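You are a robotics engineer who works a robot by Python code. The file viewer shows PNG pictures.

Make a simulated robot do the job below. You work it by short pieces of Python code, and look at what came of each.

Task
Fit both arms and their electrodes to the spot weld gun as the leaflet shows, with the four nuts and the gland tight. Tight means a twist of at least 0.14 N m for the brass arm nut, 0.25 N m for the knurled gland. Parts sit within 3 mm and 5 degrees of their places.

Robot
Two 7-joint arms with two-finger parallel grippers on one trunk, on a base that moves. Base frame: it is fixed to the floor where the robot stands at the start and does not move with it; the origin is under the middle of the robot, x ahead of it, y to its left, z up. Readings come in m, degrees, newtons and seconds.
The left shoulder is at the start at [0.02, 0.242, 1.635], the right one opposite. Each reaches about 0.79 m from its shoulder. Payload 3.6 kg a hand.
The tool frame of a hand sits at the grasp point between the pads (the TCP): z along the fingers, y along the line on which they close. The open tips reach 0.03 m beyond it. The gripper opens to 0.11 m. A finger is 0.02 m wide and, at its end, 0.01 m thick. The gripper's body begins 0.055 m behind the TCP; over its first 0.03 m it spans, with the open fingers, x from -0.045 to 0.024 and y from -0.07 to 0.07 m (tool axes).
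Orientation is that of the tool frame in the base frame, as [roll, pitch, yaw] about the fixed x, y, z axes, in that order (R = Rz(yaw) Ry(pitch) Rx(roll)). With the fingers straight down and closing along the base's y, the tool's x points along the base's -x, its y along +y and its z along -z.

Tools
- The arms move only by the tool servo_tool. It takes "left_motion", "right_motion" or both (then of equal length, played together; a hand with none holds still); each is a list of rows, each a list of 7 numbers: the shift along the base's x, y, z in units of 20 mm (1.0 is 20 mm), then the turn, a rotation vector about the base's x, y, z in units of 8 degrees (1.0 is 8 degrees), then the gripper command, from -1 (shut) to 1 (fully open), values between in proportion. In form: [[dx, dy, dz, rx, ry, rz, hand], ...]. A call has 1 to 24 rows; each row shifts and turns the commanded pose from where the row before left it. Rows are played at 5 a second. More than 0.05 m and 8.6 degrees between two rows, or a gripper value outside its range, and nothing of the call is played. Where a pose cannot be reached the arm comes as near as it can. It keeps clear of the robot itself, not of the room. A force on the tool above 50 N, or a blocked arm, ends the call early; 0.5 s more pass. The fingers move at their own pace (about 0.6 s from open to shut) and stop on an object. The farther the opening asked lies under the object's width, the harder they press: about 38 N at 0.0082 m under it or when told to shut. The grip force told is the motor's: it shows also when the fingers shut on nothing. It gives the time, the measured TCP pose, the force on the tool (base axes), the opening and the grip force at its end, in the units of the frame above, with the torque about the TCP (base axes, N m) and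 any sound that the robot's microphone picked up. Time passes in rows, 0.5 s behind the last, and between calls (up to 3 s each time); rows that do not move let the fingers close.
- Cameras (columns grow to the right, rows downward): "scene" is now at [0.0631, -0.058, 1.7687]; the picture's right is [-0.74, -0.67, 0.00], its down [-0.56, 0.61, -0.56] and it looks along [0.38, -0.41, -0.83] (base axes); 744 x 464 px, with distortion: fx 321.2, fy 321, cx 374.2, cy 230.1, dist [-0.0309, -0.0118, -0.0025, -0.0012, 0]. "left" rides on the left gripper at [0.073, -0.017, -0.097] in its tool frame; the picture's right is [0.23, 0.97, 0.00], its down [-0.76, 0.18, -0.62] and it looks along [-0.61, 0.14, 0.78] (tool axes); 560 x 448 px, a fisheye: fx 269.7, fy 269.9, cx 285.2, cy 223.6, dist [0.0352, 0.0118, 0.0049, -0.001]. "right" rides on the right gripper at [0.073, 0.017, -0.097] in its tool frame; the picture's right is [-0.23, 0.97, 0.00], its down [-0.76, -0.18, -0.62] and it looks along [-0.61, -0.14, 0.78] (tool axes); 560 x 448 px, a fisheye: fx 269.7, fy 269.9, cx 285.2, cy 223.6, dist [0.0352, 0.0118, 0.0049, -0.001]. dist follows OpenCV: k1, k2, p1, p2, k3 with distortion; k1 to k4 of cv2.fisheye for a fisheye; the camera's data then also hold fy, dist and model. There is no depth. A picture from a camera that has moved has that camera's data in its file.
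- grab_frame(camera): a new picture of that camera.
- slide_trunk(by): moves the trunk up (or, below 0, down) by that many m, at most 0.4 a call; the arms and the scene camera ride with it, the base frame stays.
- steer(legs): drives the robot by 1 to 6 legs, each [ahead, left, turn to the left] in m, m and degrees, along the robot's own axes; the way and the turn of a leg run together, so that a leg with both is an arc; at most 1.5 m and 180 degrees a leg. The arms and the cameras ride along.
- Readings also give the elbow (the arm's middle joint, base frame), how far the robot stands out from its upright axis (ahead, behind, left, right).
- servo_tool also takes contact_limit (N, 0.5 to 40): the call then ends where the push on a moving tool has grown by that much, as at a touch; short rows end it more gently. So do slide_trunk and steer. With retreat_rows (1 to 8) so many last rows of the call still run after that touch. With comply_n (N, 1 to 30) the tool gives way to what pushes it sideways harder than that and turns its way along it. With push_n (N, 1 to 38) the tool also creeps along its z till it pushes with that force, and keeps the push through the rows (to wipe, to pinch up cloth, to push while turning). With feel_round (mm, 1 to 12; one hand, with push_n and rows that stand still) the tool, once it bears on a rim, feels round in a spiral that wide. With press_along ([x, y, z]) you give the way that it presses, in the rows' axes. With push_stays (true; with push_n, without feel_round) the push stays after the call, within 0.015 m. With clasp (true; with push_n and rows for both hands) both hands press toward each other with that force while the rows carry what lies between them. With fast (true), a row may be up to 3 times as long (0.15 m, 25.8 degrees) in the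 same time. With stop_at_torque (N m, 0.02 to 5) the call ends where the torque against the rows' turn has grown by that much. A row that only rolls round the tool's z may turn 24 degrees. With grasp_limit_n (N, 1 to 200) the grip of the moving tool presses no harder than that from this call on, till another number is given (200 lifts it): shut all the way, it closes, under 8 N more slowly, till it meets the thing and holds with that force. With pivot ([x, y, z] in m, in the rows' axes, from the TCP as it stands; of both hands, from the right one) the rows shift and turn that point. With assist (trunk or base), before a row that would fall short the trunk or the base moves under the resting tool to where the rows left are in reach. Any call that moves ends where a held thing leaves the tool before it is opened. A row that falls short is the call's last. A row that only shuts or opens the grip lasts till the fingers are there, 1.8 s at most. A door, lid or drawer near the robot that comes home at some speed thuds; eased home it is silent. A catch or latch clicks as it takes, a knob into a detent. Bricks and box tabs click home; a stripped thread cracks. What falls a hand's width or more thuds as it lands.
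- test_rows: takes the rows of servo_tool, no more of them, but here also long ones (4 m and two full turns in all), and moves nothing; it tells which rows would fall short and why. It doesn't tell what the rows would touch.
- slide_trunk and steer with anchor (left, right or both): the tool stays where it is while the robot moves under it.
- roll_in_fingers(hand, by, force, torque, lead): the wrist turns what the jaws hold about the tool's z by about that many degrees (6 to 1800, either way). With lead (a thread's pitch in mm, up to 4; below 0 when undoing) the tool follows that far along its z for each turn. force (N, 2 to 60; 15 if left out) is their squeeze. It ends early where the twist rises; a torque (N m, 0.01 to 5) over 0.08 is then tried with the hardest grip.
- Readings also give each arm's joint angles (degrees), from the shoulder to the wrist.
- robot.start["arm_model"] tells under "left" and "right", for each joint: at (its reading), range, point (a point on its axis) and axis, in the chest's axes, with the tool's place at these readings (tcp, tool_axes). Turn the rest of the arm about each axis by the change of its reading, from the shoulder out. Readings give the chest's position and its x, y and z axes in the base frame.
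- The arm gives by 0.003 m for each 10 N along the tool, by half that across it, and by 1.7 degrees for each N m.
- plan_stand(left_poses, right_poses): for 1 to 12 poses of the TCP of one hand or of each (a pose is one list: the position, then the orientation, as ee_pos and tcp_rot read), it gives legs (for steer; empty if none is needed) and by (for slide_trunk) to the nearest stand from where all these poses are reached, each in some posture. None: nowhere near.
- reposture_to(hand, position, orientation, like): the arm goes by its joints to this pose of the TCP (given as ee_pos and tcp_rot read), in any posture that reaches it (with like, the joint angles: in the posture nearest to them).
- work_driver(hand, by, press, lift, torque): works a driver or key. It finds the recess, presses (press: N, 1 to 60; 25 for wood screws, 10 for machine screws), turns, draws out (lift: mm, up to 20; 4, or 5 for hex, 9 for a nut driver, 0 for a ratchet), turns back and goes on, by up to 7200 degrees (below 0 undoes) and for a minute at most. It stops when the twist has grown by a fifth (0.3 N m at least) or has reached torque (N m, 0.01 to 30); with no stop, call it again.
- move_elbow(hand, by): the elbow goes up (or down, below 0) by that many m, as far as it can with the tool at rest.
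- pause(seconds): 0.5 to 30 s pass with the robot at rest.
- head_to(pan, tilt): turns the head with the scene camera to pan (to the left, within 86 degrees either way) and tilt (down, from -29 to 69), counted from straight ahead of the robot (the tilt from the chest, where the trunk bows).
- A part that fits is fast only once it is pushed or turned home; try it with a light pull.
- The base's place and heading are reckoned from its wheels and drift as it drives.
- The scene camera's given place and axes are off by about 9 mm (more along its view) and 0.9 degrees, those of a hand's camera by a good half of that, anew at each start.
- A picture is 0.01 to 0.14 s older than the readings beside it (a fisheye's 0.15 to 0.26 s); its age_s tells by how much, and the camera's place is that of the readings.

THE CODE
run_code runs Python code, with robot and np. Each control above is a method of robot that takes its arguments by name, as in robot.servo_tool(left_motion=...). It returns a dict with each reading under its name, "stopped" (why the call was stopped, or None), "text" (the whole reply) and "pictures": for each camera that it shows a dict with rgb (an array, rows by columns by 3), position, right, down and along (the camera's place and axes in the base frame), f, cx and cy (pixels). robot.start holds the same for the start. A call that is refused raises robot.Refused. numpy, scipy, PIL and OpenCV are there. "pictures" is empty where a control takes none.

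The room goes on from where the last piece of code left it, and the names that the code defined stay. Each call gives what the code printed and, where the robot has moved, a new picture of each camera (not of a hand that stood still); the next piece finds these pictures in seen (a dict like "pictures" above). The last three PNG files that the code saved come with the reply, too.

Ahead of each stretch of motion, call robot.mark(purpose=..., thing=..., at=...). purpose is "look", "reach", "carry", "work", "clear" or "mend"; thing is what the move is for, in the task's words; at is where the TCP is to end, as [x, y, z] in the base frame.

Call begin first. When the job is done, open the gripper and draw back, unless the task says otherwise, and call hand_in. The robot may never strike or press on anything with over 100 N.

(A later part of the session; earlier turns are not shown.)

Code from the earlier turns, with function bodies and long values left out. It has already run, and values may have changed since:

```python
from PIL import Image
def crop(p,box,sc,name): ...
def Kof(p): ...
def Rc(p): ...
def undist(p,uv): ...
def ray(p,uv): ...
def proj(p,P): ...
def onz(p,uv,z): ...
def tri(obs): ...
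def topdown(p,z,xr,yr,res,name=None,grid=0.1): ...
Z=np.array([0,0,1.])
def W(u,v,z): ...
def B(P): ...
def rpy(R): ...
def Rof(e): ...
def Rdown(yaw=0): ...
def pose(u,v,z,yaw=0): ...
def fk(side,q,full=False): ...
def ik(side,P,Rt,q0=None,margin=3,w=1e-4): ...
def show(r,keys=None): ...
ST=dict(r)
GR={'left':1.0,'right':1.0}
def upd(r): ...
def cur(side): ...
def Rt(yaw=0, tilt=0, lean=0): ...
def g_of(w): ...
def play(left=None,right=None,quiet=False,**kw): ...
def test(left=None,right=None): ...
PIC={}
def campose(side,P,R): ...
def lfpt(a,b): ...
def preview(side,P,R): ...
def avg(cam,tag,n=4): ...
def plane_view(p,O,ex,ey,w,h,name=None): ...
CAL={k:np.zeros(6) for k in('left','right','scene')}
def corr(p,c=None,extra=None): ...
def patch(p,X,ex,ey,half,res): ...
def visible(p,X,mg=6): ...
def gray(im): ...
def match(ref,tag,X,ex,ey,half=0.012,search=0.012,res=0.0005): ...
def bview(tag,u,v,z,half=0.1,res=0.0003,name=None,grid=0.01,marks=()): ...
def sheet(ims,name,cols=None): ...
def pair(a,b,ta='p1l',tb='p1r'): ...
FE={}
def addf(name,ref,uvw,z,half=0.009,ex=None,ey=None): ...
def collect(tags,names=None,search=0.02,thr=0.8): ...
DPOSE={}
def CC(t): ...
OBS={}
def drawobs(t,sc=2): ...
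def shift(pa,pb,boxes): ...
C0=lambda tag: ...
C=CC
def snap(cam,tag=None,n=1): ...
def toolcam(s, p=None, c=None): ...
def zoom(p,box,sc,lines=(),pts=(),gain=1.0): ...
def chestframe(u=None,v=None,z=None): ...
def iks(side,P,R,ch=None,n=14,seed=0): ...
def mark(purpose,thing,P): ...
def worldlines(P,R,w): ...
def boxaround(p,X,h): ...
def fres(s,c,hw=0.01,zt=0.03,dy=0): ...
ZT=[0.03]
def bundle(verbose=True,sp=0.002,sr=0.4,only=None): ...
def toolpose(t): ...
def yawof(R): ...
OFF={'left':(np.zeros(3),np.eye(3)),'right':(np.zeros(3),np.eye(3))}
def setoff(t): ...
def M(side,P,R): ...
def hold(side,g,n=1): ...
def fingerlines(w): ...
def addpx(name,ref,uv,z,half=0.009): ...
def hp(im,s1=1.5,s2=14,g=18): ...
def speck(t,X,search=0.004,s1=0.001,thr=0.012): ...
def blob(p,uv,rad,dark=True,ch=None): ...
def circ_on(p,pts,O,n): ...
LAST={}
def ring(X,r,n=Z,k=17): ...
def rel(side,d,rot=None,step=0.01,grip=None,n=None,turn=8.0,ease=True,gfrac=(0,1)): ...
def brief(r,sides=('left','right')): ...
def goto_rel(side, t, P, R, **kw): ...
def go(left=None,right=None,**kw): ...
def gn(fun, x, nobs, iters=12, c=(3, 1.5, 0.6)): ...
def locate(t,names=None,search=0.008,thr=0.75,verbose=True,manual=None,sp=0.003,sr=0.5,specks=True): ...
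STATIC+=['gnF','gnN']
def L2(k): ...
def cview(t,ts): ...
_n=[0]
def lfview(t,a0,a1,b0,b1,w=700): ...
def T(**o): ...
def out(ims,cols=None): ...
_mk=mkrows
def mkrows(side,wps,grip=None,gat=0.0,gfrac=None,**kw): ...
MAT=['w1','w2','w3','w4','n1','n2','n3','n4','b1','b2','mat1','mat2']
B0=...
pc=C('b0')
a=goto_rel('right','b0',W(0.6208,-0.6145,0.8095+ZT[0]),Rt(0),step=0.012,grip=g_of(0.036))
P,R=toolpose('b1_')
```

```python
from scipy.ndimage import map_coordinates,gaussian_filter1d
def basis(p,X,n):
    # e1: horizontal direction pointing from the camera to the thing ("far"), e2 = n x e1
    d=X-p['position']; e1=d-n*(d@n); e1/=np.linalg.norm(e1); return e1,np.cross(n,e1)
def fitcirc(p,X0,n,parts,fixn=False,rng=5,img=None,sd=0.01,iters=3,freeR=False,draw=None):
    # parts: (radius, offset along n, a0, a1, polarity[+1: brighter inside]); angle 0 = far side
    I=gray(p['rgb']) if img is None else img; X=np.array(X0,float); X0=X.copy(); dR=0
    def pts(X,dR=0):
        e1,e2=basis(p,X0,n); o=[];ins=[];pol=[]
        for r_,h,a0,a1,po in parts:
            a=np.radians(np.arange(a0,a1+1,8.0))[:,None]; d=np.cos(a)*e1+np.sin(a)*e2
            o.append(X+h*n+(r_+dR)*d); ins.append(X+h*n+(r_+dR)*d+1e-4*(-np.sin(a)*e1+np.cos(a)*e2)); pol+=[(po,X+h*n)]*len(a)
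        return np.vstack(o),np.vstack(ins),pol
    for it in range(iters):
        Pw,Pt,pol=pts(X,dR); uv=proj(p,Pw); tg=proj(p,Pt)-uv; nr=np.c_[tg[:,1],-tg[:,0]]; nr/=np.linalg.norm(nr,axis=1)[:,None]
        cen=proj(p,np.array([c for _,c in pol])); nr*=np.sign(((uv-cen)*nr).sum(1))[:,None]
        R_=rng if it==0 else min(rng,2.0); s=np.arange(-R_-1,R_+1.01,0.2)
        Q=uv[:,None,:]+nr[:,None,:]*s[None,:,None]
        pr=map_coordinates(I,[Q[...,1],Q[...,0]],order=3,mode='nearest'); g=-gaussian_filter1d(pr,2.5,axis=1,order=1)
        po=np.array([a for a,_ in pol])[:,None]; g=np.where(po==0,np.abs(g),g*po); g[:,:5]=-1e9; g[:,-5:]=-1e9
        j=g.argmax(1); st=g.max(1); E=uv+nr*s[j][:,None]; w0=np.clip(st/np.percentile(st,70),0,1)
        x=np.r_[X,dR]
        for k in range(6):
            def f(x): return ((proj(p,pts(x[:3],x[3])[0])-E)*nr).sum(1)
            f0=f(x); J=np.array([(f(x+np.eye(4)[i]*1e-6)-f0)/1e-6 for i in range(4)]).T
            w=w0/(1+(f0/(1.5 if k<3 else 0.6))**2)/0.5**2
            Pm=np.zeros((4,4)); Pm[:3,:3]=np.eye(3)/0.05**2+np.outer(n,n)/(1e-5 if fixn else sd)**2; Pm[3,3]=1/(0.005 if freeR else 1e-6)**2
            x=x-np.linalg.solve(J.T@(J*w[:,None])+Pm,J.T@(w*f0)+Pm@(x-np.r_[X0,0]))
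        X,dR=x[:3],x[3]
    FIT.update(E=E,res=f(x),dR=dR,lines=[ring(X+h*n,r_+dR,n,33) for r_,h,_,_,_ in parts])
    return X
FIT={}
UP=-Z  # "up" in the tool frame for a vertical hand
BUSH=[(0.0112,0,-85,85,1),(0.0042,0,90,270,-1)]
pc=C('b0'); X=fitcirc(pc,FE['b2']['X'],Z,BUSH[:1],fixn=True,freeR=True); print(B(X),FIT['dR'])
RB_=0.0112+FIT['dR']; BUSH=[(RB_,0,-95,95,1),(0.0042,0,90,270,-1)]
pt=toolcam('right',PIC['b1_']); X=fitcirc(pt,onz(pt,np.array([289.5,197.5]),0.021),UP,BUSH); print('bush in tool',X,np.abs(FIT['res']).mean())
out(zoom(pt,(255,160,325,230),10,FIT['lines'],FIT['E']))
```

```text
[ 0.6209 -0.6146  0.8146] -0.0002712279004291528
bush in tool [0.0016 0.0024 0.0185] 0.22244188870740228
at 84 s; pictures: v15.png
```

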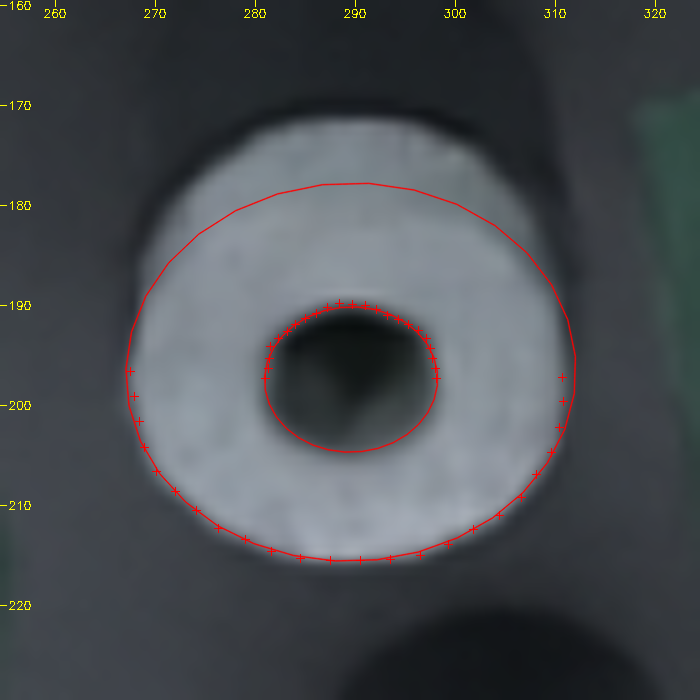

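```python
r=go(right=rel('right',(0.0,0.0021,-0.0015),n=2)+hold('right',-1,1),grasp_limit_n=25)
if abs(ST['right_grip_width']-0.022)>0.003: r=go(right=hold('right',-1,1))
snap('right','b2_',4)
mark('carry','insulating bush',W(0.837,-0.2613,0.878))
r=go(right=rel('right',(0,0,0.035),step=0.012)); snap('right','b3',8)
pt=toolcam('right',PIC['b3'])
out([zoom(toolcam('right',PIC['b2_']),(240,145,330,235),9,fingerlines(ST['right_grip_width']),gain=1.3),zoom(pt,(240,145,330,235),9,gain=1.3)])
```

```text
right uvz [ 0.6202 -0.616   0.8318] yaw -0.5 z_t [-0.004 -0.003 -1.   ] F [-0.9  0.4  0.7] T [ 0.06 -0.01  0.08] w 0.0248 gf 23.0 q [62, 73, -105, 115, 75, -64, 72] elb [ 0.47 -0.79  1.2 ]
 t 85.4 stopped:  {}
right uvz [ 0.6196 -0.6155  0.8326] yaw -0.6 z_t [-0.    -0.002 -1.   ] F [ 3.9 -2.4 -0.8] T [ 0.41 -0.07  0.1 ] w 0.0248 gf 23.3 q [62, 73, -105, 115, 74, -64, 72] elb [ 0.47 -0.78  1.2 ]
 t 86.6 stopped: stopped in row 4 (right hand): the force on the tool passed its limit at 66 N (the reading {'stops so far': '1, the hardest at 66 N'}
at 87 s; hardest force stop 66 N; pictures: scene, right, v16.png
```

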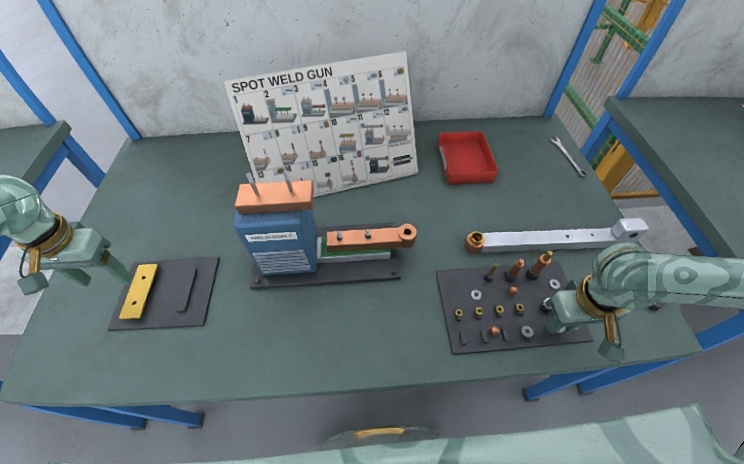

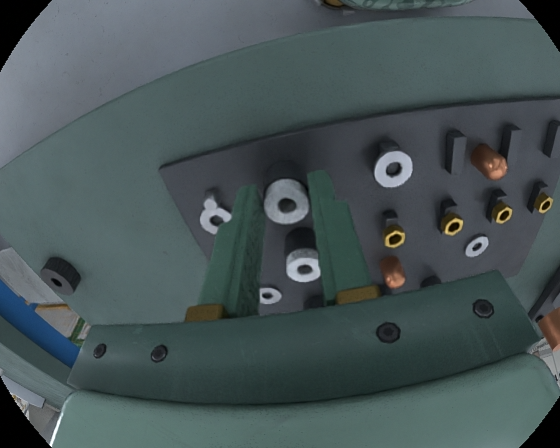

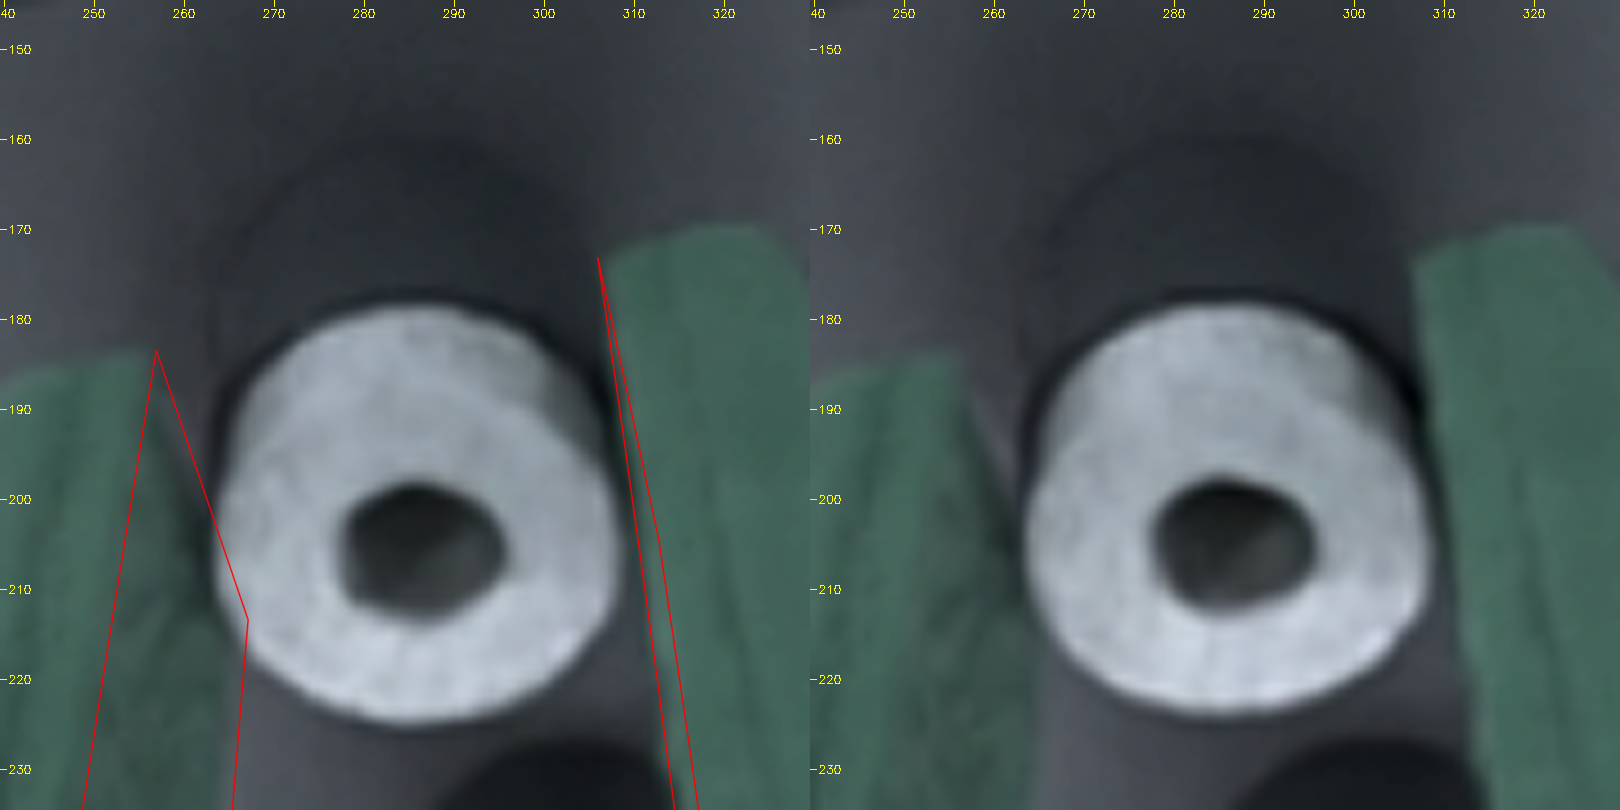

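```python
BUSH=[(0.011,0,-100,100,1)]
X=fitcirc(pt,onz(pt,np.array([286,205]),0.017),UP,BUSH+[(0.0044,0,0,359,-1)]); print('bush in tool',X)
for z in(0.014,0.016,0.018): print(z,onz(pt,np.array([286.2,204.8]),z))
mark('mend','insulating bush',W(0.6205,-0.6155,0.836))
a=hold('right',g_of(0.033),2); GR['right']=g_of(0.033); a+=rel('right',(0.0,0.0,0.0035),n=2)
r=go(right=a); snap('right','b4',6)
pt=toolcam('right',PIC['b4']); X=fitcirc(pt,onz(pt,np.array([286,200]),0.02),UP,BUSH+[(0.0044,0,0,359,-1)]); print('bush in tool',X)
r=go(right=hold('right',-1,1),grasp_limit_n=20)
```

```text
bush in tool [-0.0003  0.0003  0.0151]
0.014 [0.0008 0.0005 0.014 ]
0.016 [-0.0005  0.0002  0.016 ]
0.018 [-0.0019 -0.0001  0.018 ]
right uvz [ 0.6182 -0.6154  0.8359] yaw -0.6 z_t [-0.009 -0.003 -1.   ] F [0.9 0.8 0.1] T [0.01 0.04 0.01] w 0.0327 gf 0.1 q [63, 74, -104, 116, 76, -65, 72] elb [ 0.47 -0.78  1.2 ]
 t 88.3 stopped:  {'stops so far': '1, the hardest at 66 N'}
bush in tool [-0.0011 -0.0001  0.0162]
right uvz [ 0.6188 -0.6165  0.8369] yaw -0.6 z_t [-0.009 -0.003 -1.   ] F [-0.9 -1.2  5.1] T [-0.03  0.04 -0.03] w 0.0211 gf 18.5 q [63, 73, -104, 116, 76, -65, 72] elb [ 0.47 -0.78  1.2 ]
 t 90.2 stopped:  {'left_mean force': [-0.09, 0.01, -0.06], 'right_mean force': [-0.12, 0.0, 0.96], 'stops so far': '1, the hardest at 66 N'}
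at 90 s; pictures: scene, right
```

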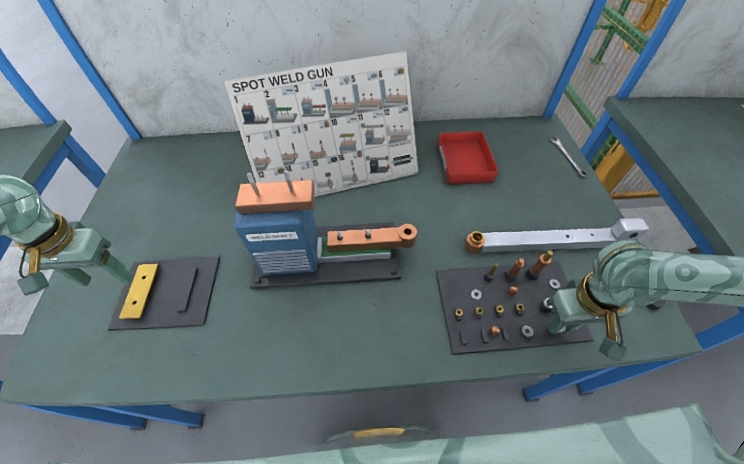

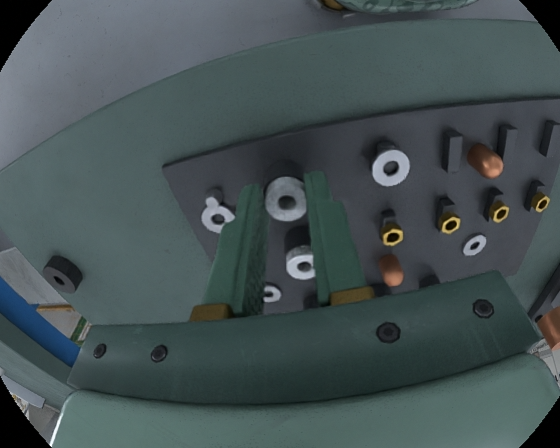

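```python
snap('right','b5',6)
mark('carry','insulating bush',W(0.837,-0.2613,0.878))
r=go(right=rel('right',(0,0,0.03),step=0.005,ease=False),contact_limit=15); snap('right','b6',8)
for t in('b1_','b4','b6'):
    locate(t,['w1','w2','n1','n2','n3','b1','w3','w4','mat2']+(['b2'] if t!='b6' else []),thr=0.6,search=0.006)
    for k,uv in LAST[t].items(): OBS[k][t]=uv
pt=toolcam('right',PIC['b6'])
out([zoom(toolcam('right',PIC['b5']),(240,135,330,235),9,fingerlines(ST['right_grip_width']),gain=1.3),zoom(pt,(240,135,330,235),9,gain=1.3)])
out([drawobs(t,1.6) for t in('b0','b1_','b4','b6')],2)
```

```text
right uvz [ 0.6189 -0.6139  0.8652] yaw -0.6 z_t [-0.009 -0.003 -1.   ] F [ 1.1 -0.3  0.6] T [ 0.   -0.03  0.01] w 0.0211 gf 18.4 q [65, 76, -103, 120, 80, -70, 73] elb [ 0.46 -0.79  1.21]
 t 91.8 stopped:  {'stops so far': '1, the hardest at 66 N'}
b1_ 6 {'n1': 0.1, 'n2': 0.1, 'b1': 0.4, 'w3': 0.1, 'w4': 0.3, 'b2': 0.2}
off right [0.6 2.7 3.6] [-0.06 -0.39  0.23]
b4 6 {'n1': 0.0, 'n2': 0.1, 'b1': 0.4, 'w3': 0.2, 'w4': 0.5, 'b2': 0.0}
off right [ 0.7  1.3 -4.2] [ 0.17 -0.65  0.21]
b6 6 {'w2': 0.1, 'n1': 0.2, 'n2': 0.2, 'b1': 0.8, 'w4': 0.3, 'mat2': 0.2}
off right [ 0.7  0.3 -6.3] [ 0.14 -0.13  0.09]
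at 92 s; pictures: scene, right, v17.png, v18.png
```

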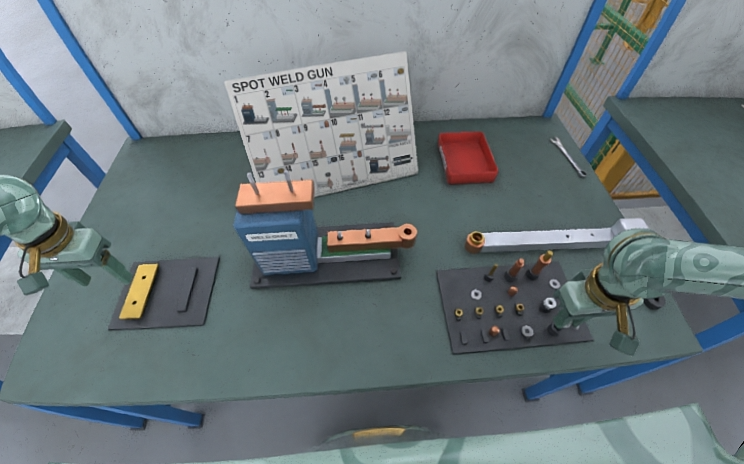

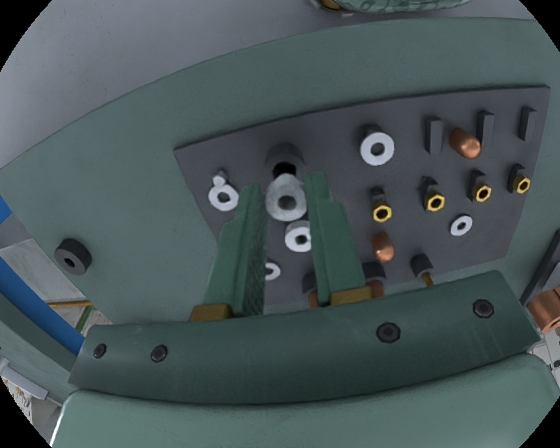

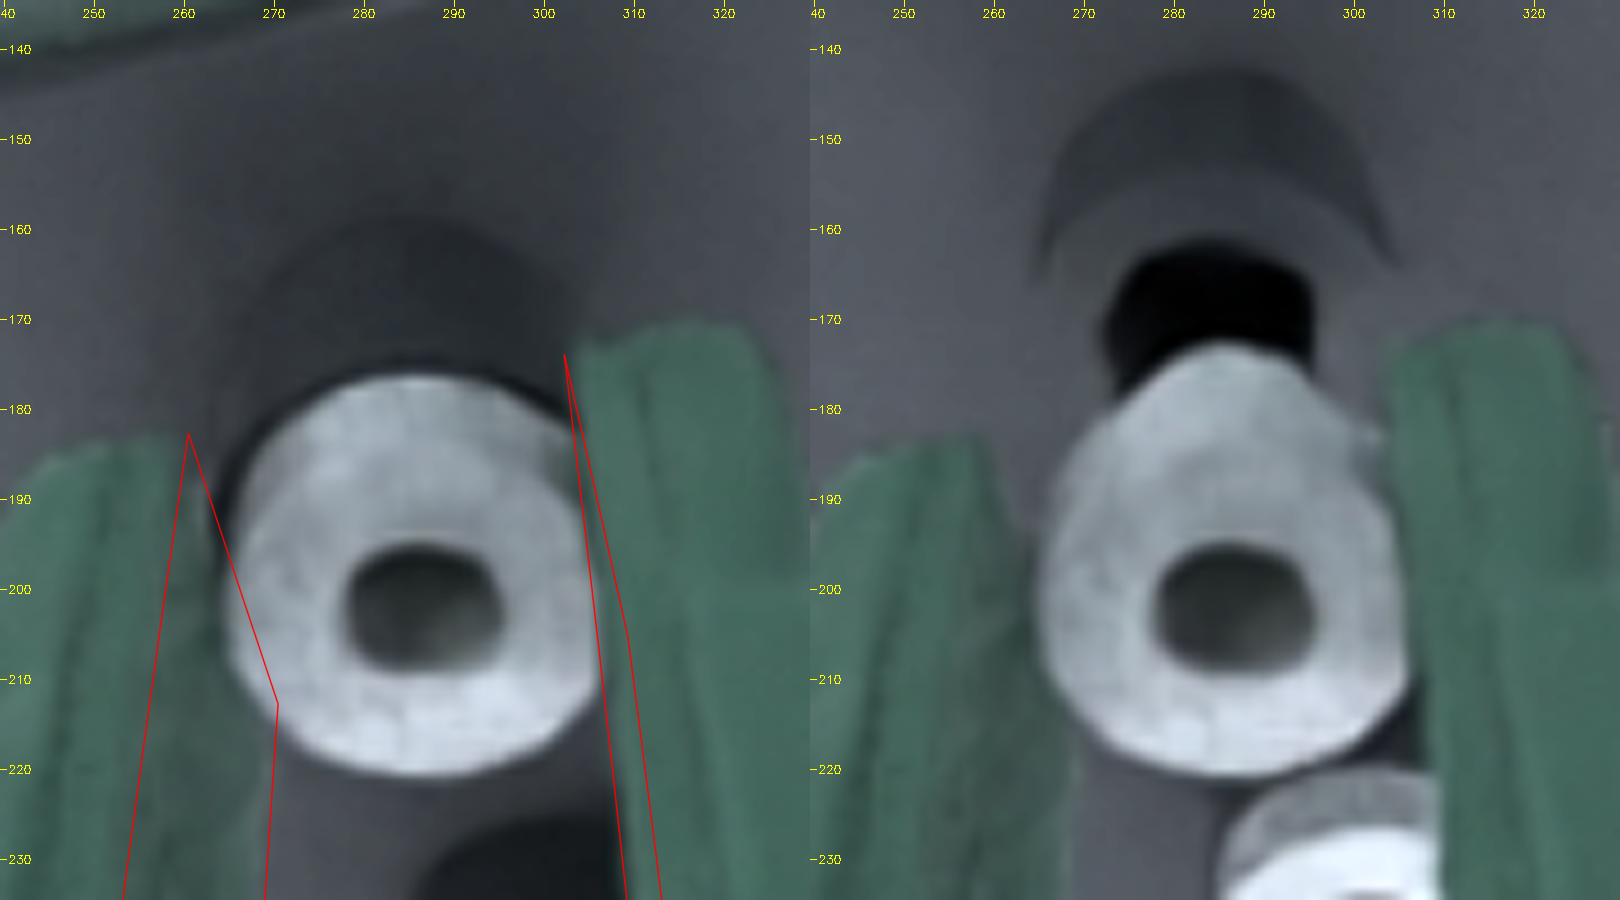

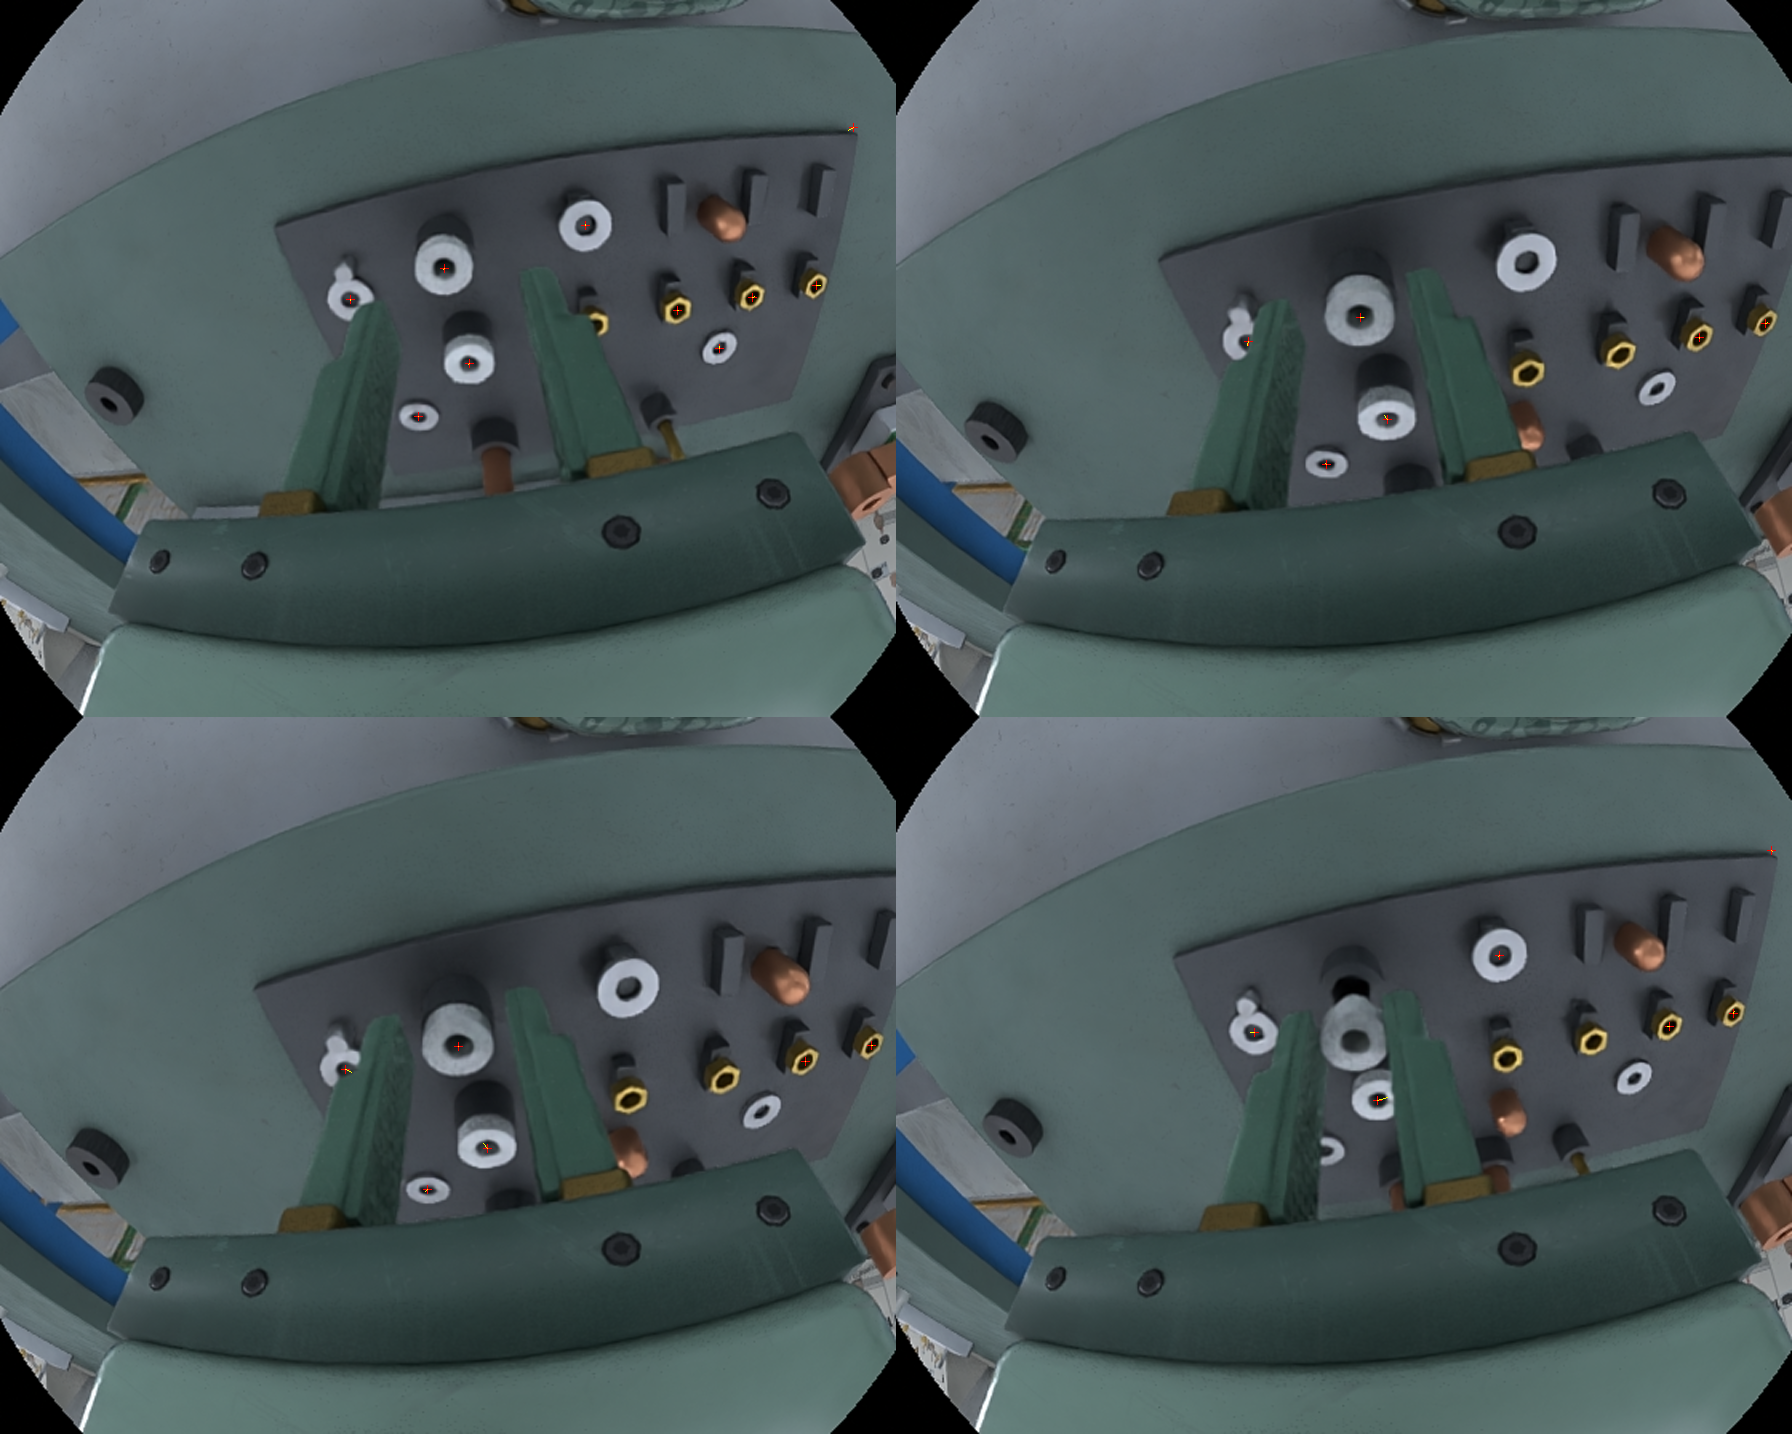

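```python
BT=fitcirc(pt,onz(pt,np.array([286.8,202.2]),0.0168),UP,[(0.0109,0,-90,30,1),(0.0044,0,0,359,-1)],fixn=True); print(BT)
for L in(0.02,0.022,0.024,0.026): print(L,proj(pt,BT+np.array([0.0062,0,L])),proj(pt,BT+np.array([0.0109,0,0.008])))
OFF['right']=(np.zeros(3),np.eye(3))
r=go(right=mkrows('right',[(W(0.63,-0.58,0.92),Rt(8)),(W(0.72,-0.42,0.945),Rt(45)),(W(0.83,-0.275,0.945),Rt(85)),(W(0.8365,-0.2613,0.928),Rt(90))],step=0.04))
snap('right','b7',8); snap('scene','b7s',8)
SO,SI=FE['sOt']['X'],FE['sIt']['X']
locate('b7'); P,R=toolpose('b7'); print('bush top - stud',(B(P+R@BT)-B(SO))*1e3,B(R[:,2]))
out([zoom(C('b7'),(240,140,340,270),7,[ring(SO,0.0032),ring(SI,0.0032)],gain=1.3),zoom(C('b7s'),(335,195,405,255),12,[ring(SO,0.0032),ring(SI,0.0032)],gain=1.3)])
```

```text
[0.0001 0.0005 0.0168]
0.02 [283.7141 172.3174] [281.434  175.4093]
0.022 [283.7189 170.6044] [281.434  175.4093]
0.024 [283.7236 168.9321] [281.434  175.4093]
0.026 [283.7282 167.2991] [281.434  175.4093]
right uvz [ 0.8369 -0.2636  0.9297] yaw 90.2 z_t [-0.     0.007 -1.   ] F [-1.   0.6 -0.8] T [ 0.02  0.01 -0.01] w 0.0211 gf 17.9 q [76, 6, -89, 63, 104, -96, -2] elb [ 0.67 -0.49  1.17]
 t 94.9 stopped:  {'stops so far': '1, the hardest at 66 N'}
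b7 12 {'L30': 0.3, 'L31': 0.2, 'L32': 0.2, 'L40': 0.1, 'L41': 0.1, 'L50': 0.2, 'L60': 0.8, 'scF': 0.2, 'scN': 1.0, 'k1': 0.1, 'k5': 0.3, 'gnN': 2.6}
off right [-0.7  0.8 -1.1] [-0.29  0.09  0.02]
bush top - stud [-0.859  -1.6159 41.0012] [-0.0017  0.0019 -1.    ]
at 95 s; pictures: scene, right, v19.png
```

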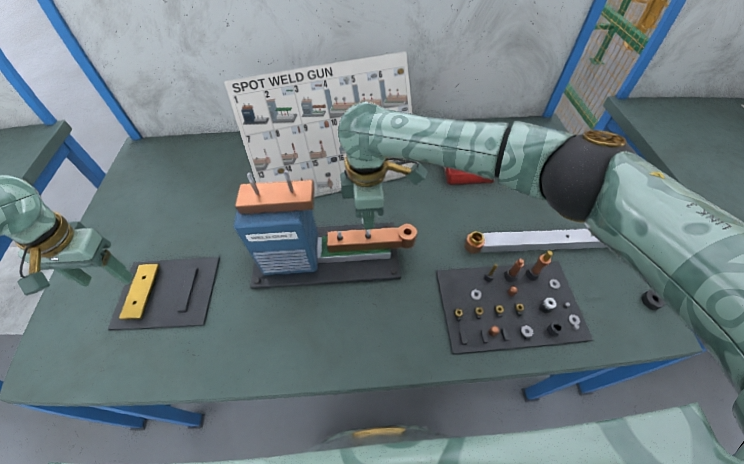

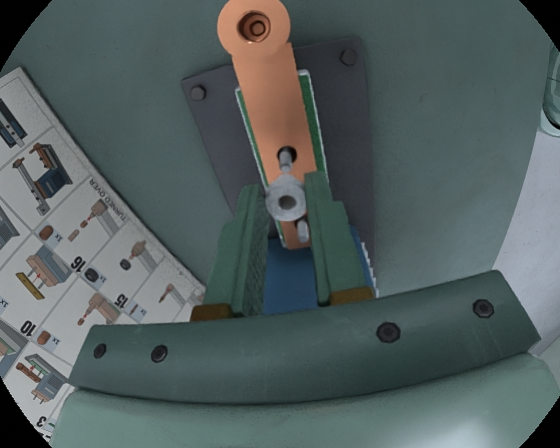

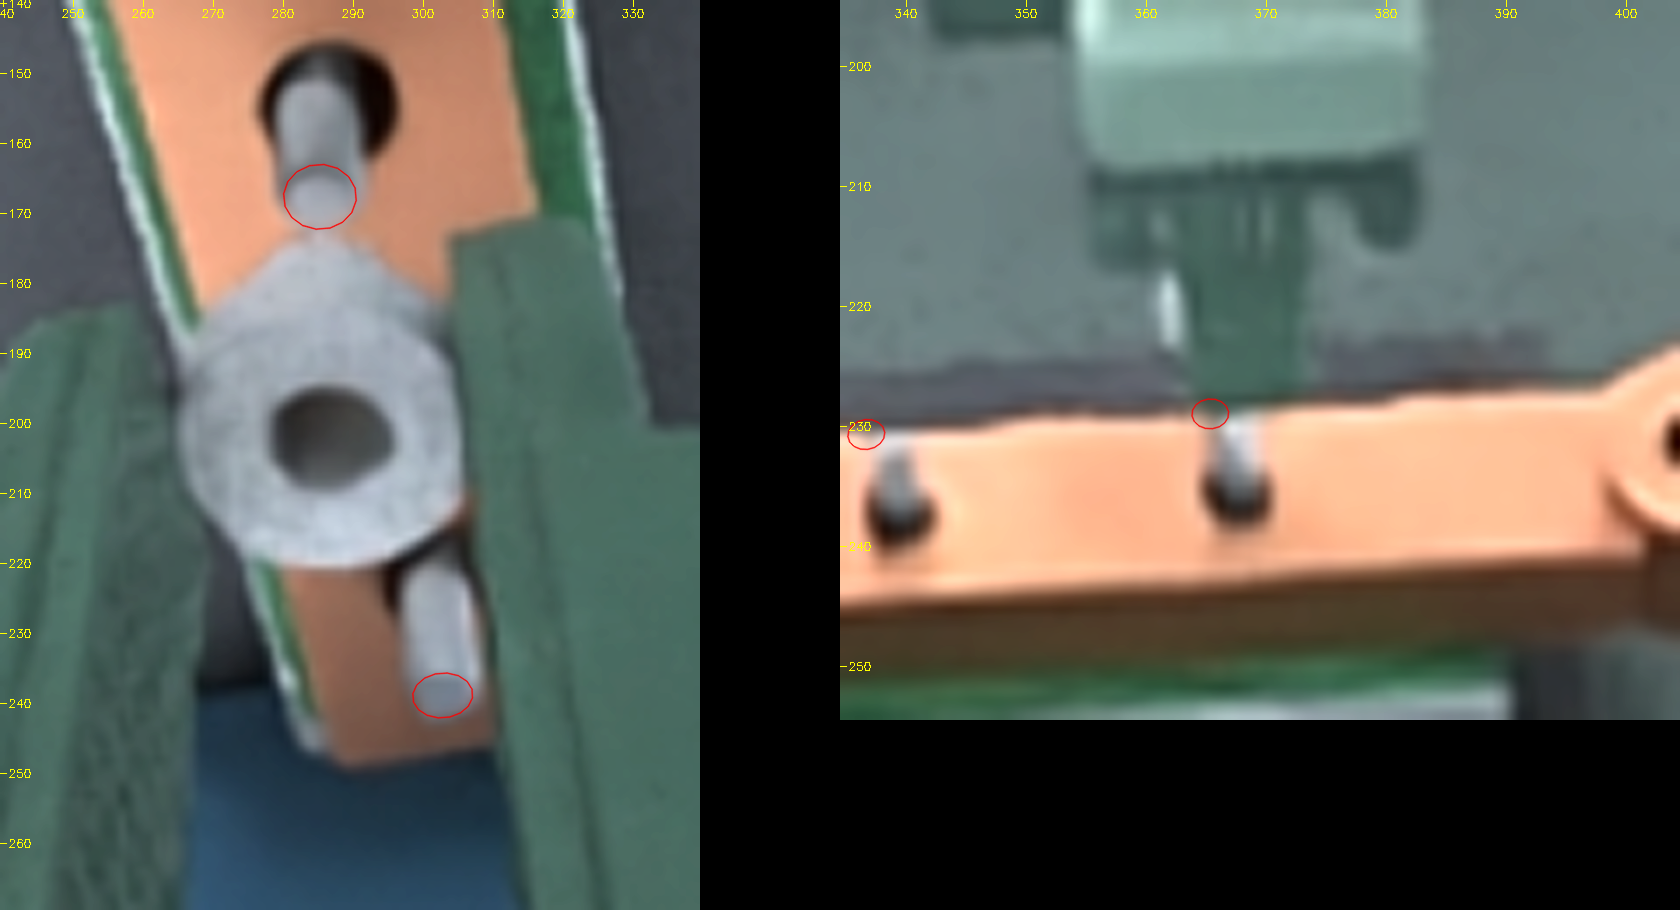

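```python
CAL['scene']=CAL['scene']+DPOSE['c12s']; DPOSE['c12s']=np.zeros(6)
STATIC=[k for k in STATIC if k not in('gnN','gnF','L60')]
r=go(right=rel('right',(0.0008,0.0019,-0.0175),step=0.007))
snap('right','b8',8); snap('scene','b8s',8)
locate('b8'); P,R=toolpose('b8'); print('bush top - stud',(B(P+R@BT)-B(SO))*1e3,B(R[:,2]))
out([zoom(C('b8'),(240,140,340,290),6,[ring(SO,0.0032),ring(SI,0.0032),ring(SO-0.019*Z,0.004)],gain=1.3),zoom(C('b8s'),(335,195,405,255),12,[ring(SO,0.0032),ring(SI,0.0032)],gain=1.3)])
```

```text
right uvz [ 0.8379 -0.259   0.9141] yaw 90.2 z_t [-0.002  0.007 -1.   ] F [-2.5  0.5  8.5] T [-0.06  0.14 -0.01] w 0.0211 gf 19.3 q [75, 4, -89, 60, 102, -95, -4] elb [ 0.67 -0.48  1.17]
 t 96.1 stopped:  {'stops so far': '1, the hardest at 66 N'}
b8 8 {'L30': 0.1, 'L31': 0.1, 'L32': 0.2, 'L40': 0.1, 'L50': 0.0, 'scF': 0.1, 'scN': 1.7, 'k1': 0.1}
off right [-1.6 -1.5  0.2] [-0.18 -0.02 -0.01]
bush top - stud [-0.7039  0.6692 26.658 ] [-0.0014  0.0039 -1.    ]
at 96 s; pictures: scene, right, v20.png
```

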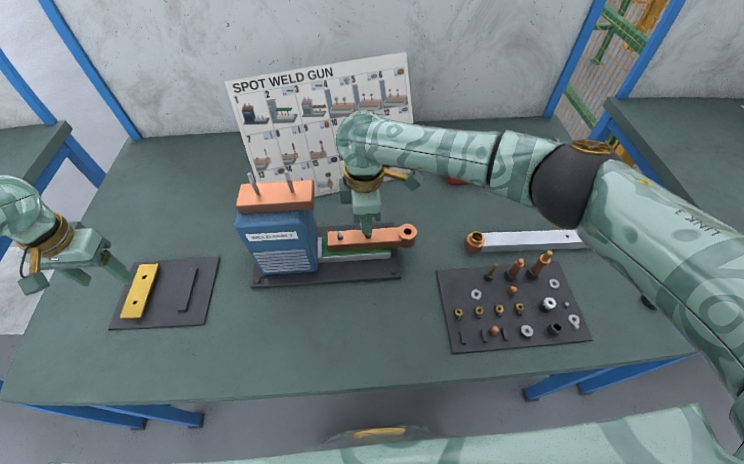

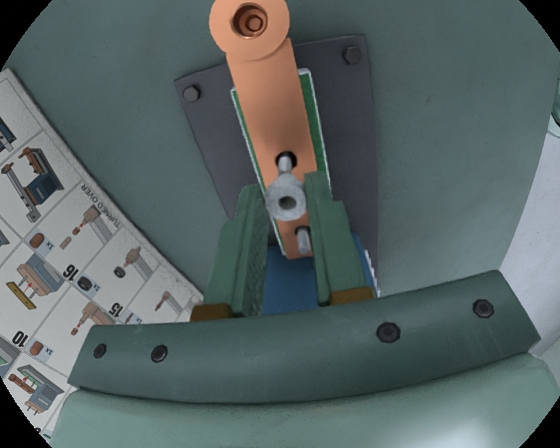

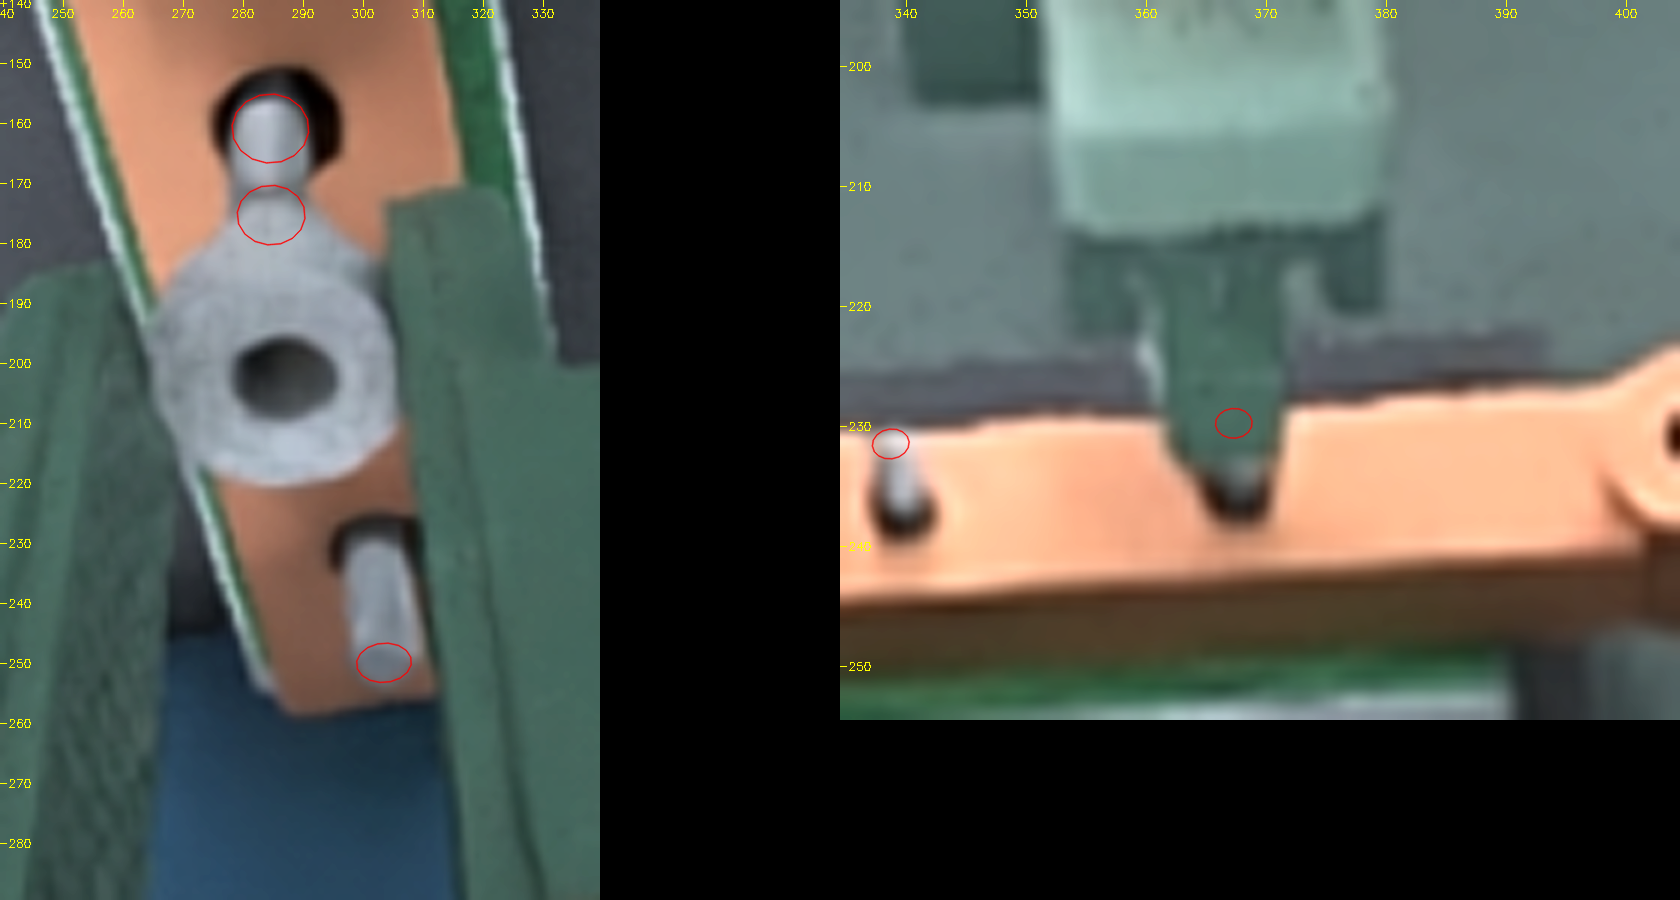

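```python
r=go(right=rel('right',(0,0,0.003),n=1)+rel('right',(0.0,-0.0033,0),n=2))
snap('right','b9',8); snap('scene','b9s',8)
locate('b9'); P,R=toolpose('b9'); print('bush top - stud',(B(P+R@BT)-B(SO))*1e3,B(R[:,2]))
out([zoom(C('b9'),(255,145,315,225),12,[ring(SO,0.0032),ring(SO-0.019*Z,0.004)],gain=1.3),zoom(C('b9s'),(345,205,390,245),16,[ring(SO,0.0032)]+[[P+R@np.array(x) for x in L] for L in fingerlines(0.0211)],gain=1.3)])
```

```text
right uvz [ 0.8386 -0.2622  0.9133] yaw 90.2 z_t [-0.     0.007 -1.   ] F [ 0.3  1.6 -0.1] T [0.04 0.04 0.02] w 0.0211 gf 18.5 q [75, 4, -89, 61, 102, -95, -4] elb [ 0.67 -0.49  1.16]
 t 97.1 stopped:  {'stops so far': '1, the hardest at 66 N'}
b9 8 {'L30': 0.1, 'L31': 0.1, 'L32': 0.2, 'L40': 0.0, 'L50': 0.1, 'scF': 0.1, 'scN': 1.4, 'k1': 0.2}
off right [-1.9 -0.6 -0.6] [-0.14  0.03 -0.02]
bush top - stud [-0.2722 -1.5104 25.0731] [-0.0005  0.0046 -1.    ]
at 97 s; pictures: scene, right, v21.png
```

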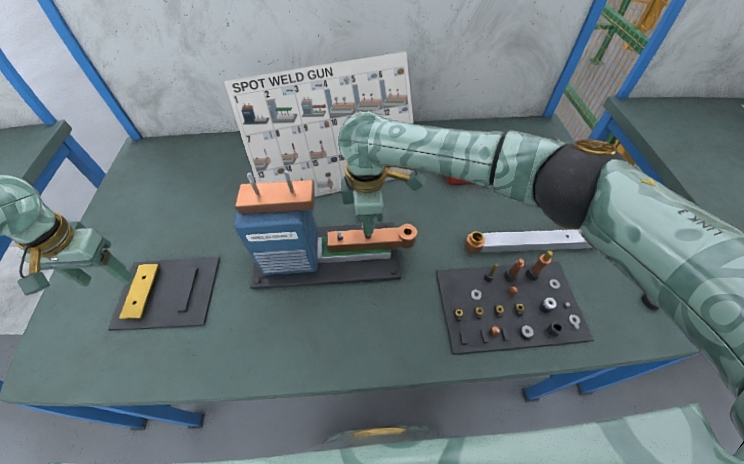

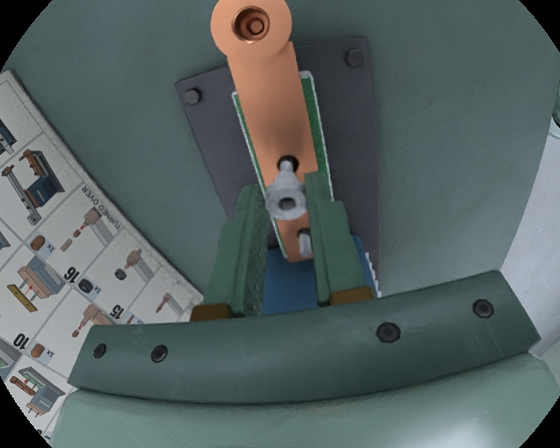

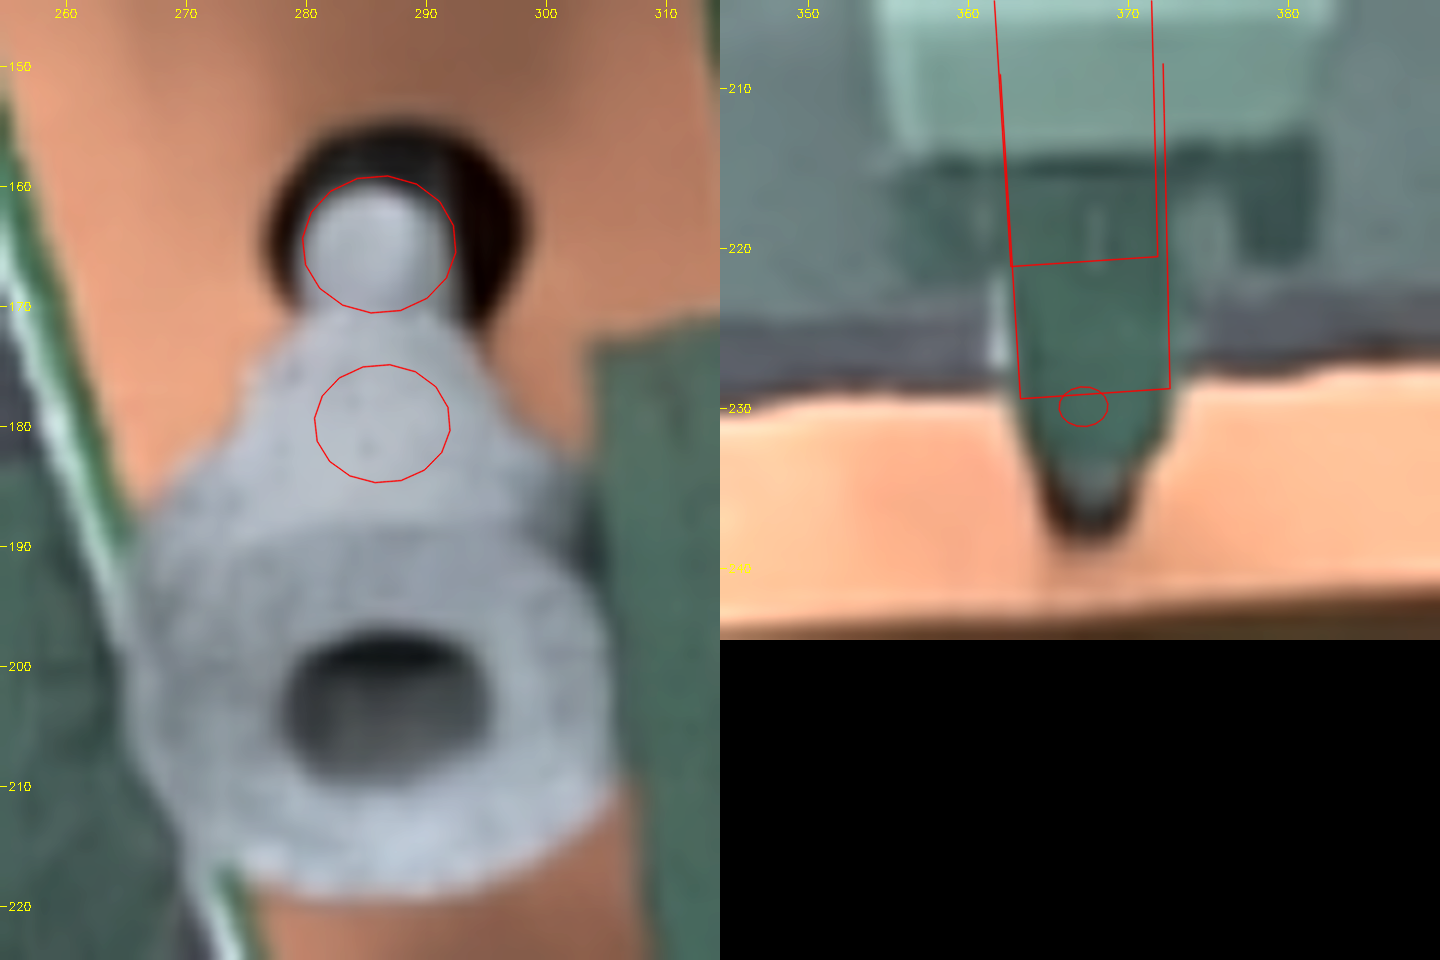

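```python
r=go(right=rel('right',(-0.0001,-0.0027,0),n=5,ease=False)+hold('right',-1,5),push_n=3)
snap('right','b10',8); snap('scene','b10s',8)
locate('b10'); P,R=toolpose('b10'); print('bush top - stud',(B(P+R@BT)-B(SO))*1e3,B(R[:,2]))
out([zoom(C('b10'),(255,145,315,225),12,[ring(SO,0.0032),ring(SO-0.019*Z,0.004)],gain=1.3),zoom(C('b10s'),(345,205,390,245),16,[ring(SO,0.0032)]+[[P+R@np.array(x) for x in L] for L in fingerlines(0.0211)],gain=1.3)])
```

```text
right uvz [ 0.8376 -0.2649  0.9082] yaw 90.2 z_t [-0.     0.009 -1.   ] F [-1.6  2.8  1.1] T [0.1  0.07 0.04] w 0.0211 gf 18.5 q [74, 5, -89, 60, 101, -94, -4] elb [ 0.67 -0.49  1.16]
 t 99.3 stopped:  {'left_mean force': [0.18, 0.19, 0.07], 'right_mean force': [-0.2, 2.65, 0.71], 'stops so far': '1, the hardest at 66 N'}
b10 9 {'L30': 0.1, 'L31': 0.1, 'L32': 0.2, 'L40': 0.0, 'L50': 0.0, 'scF': 0.3, 'scN': 1.2, 'k1': 0.2, 'k5': 1.8}
off right [-0.8 -0.5  0.6] [-0.09  0.08  0.05]
bush top - stud [-0.2248 -4.0798 21.2287] [-0.0014  0.0072 -1.    ]
at 99 s; pictures: scene, right, v22.png
```

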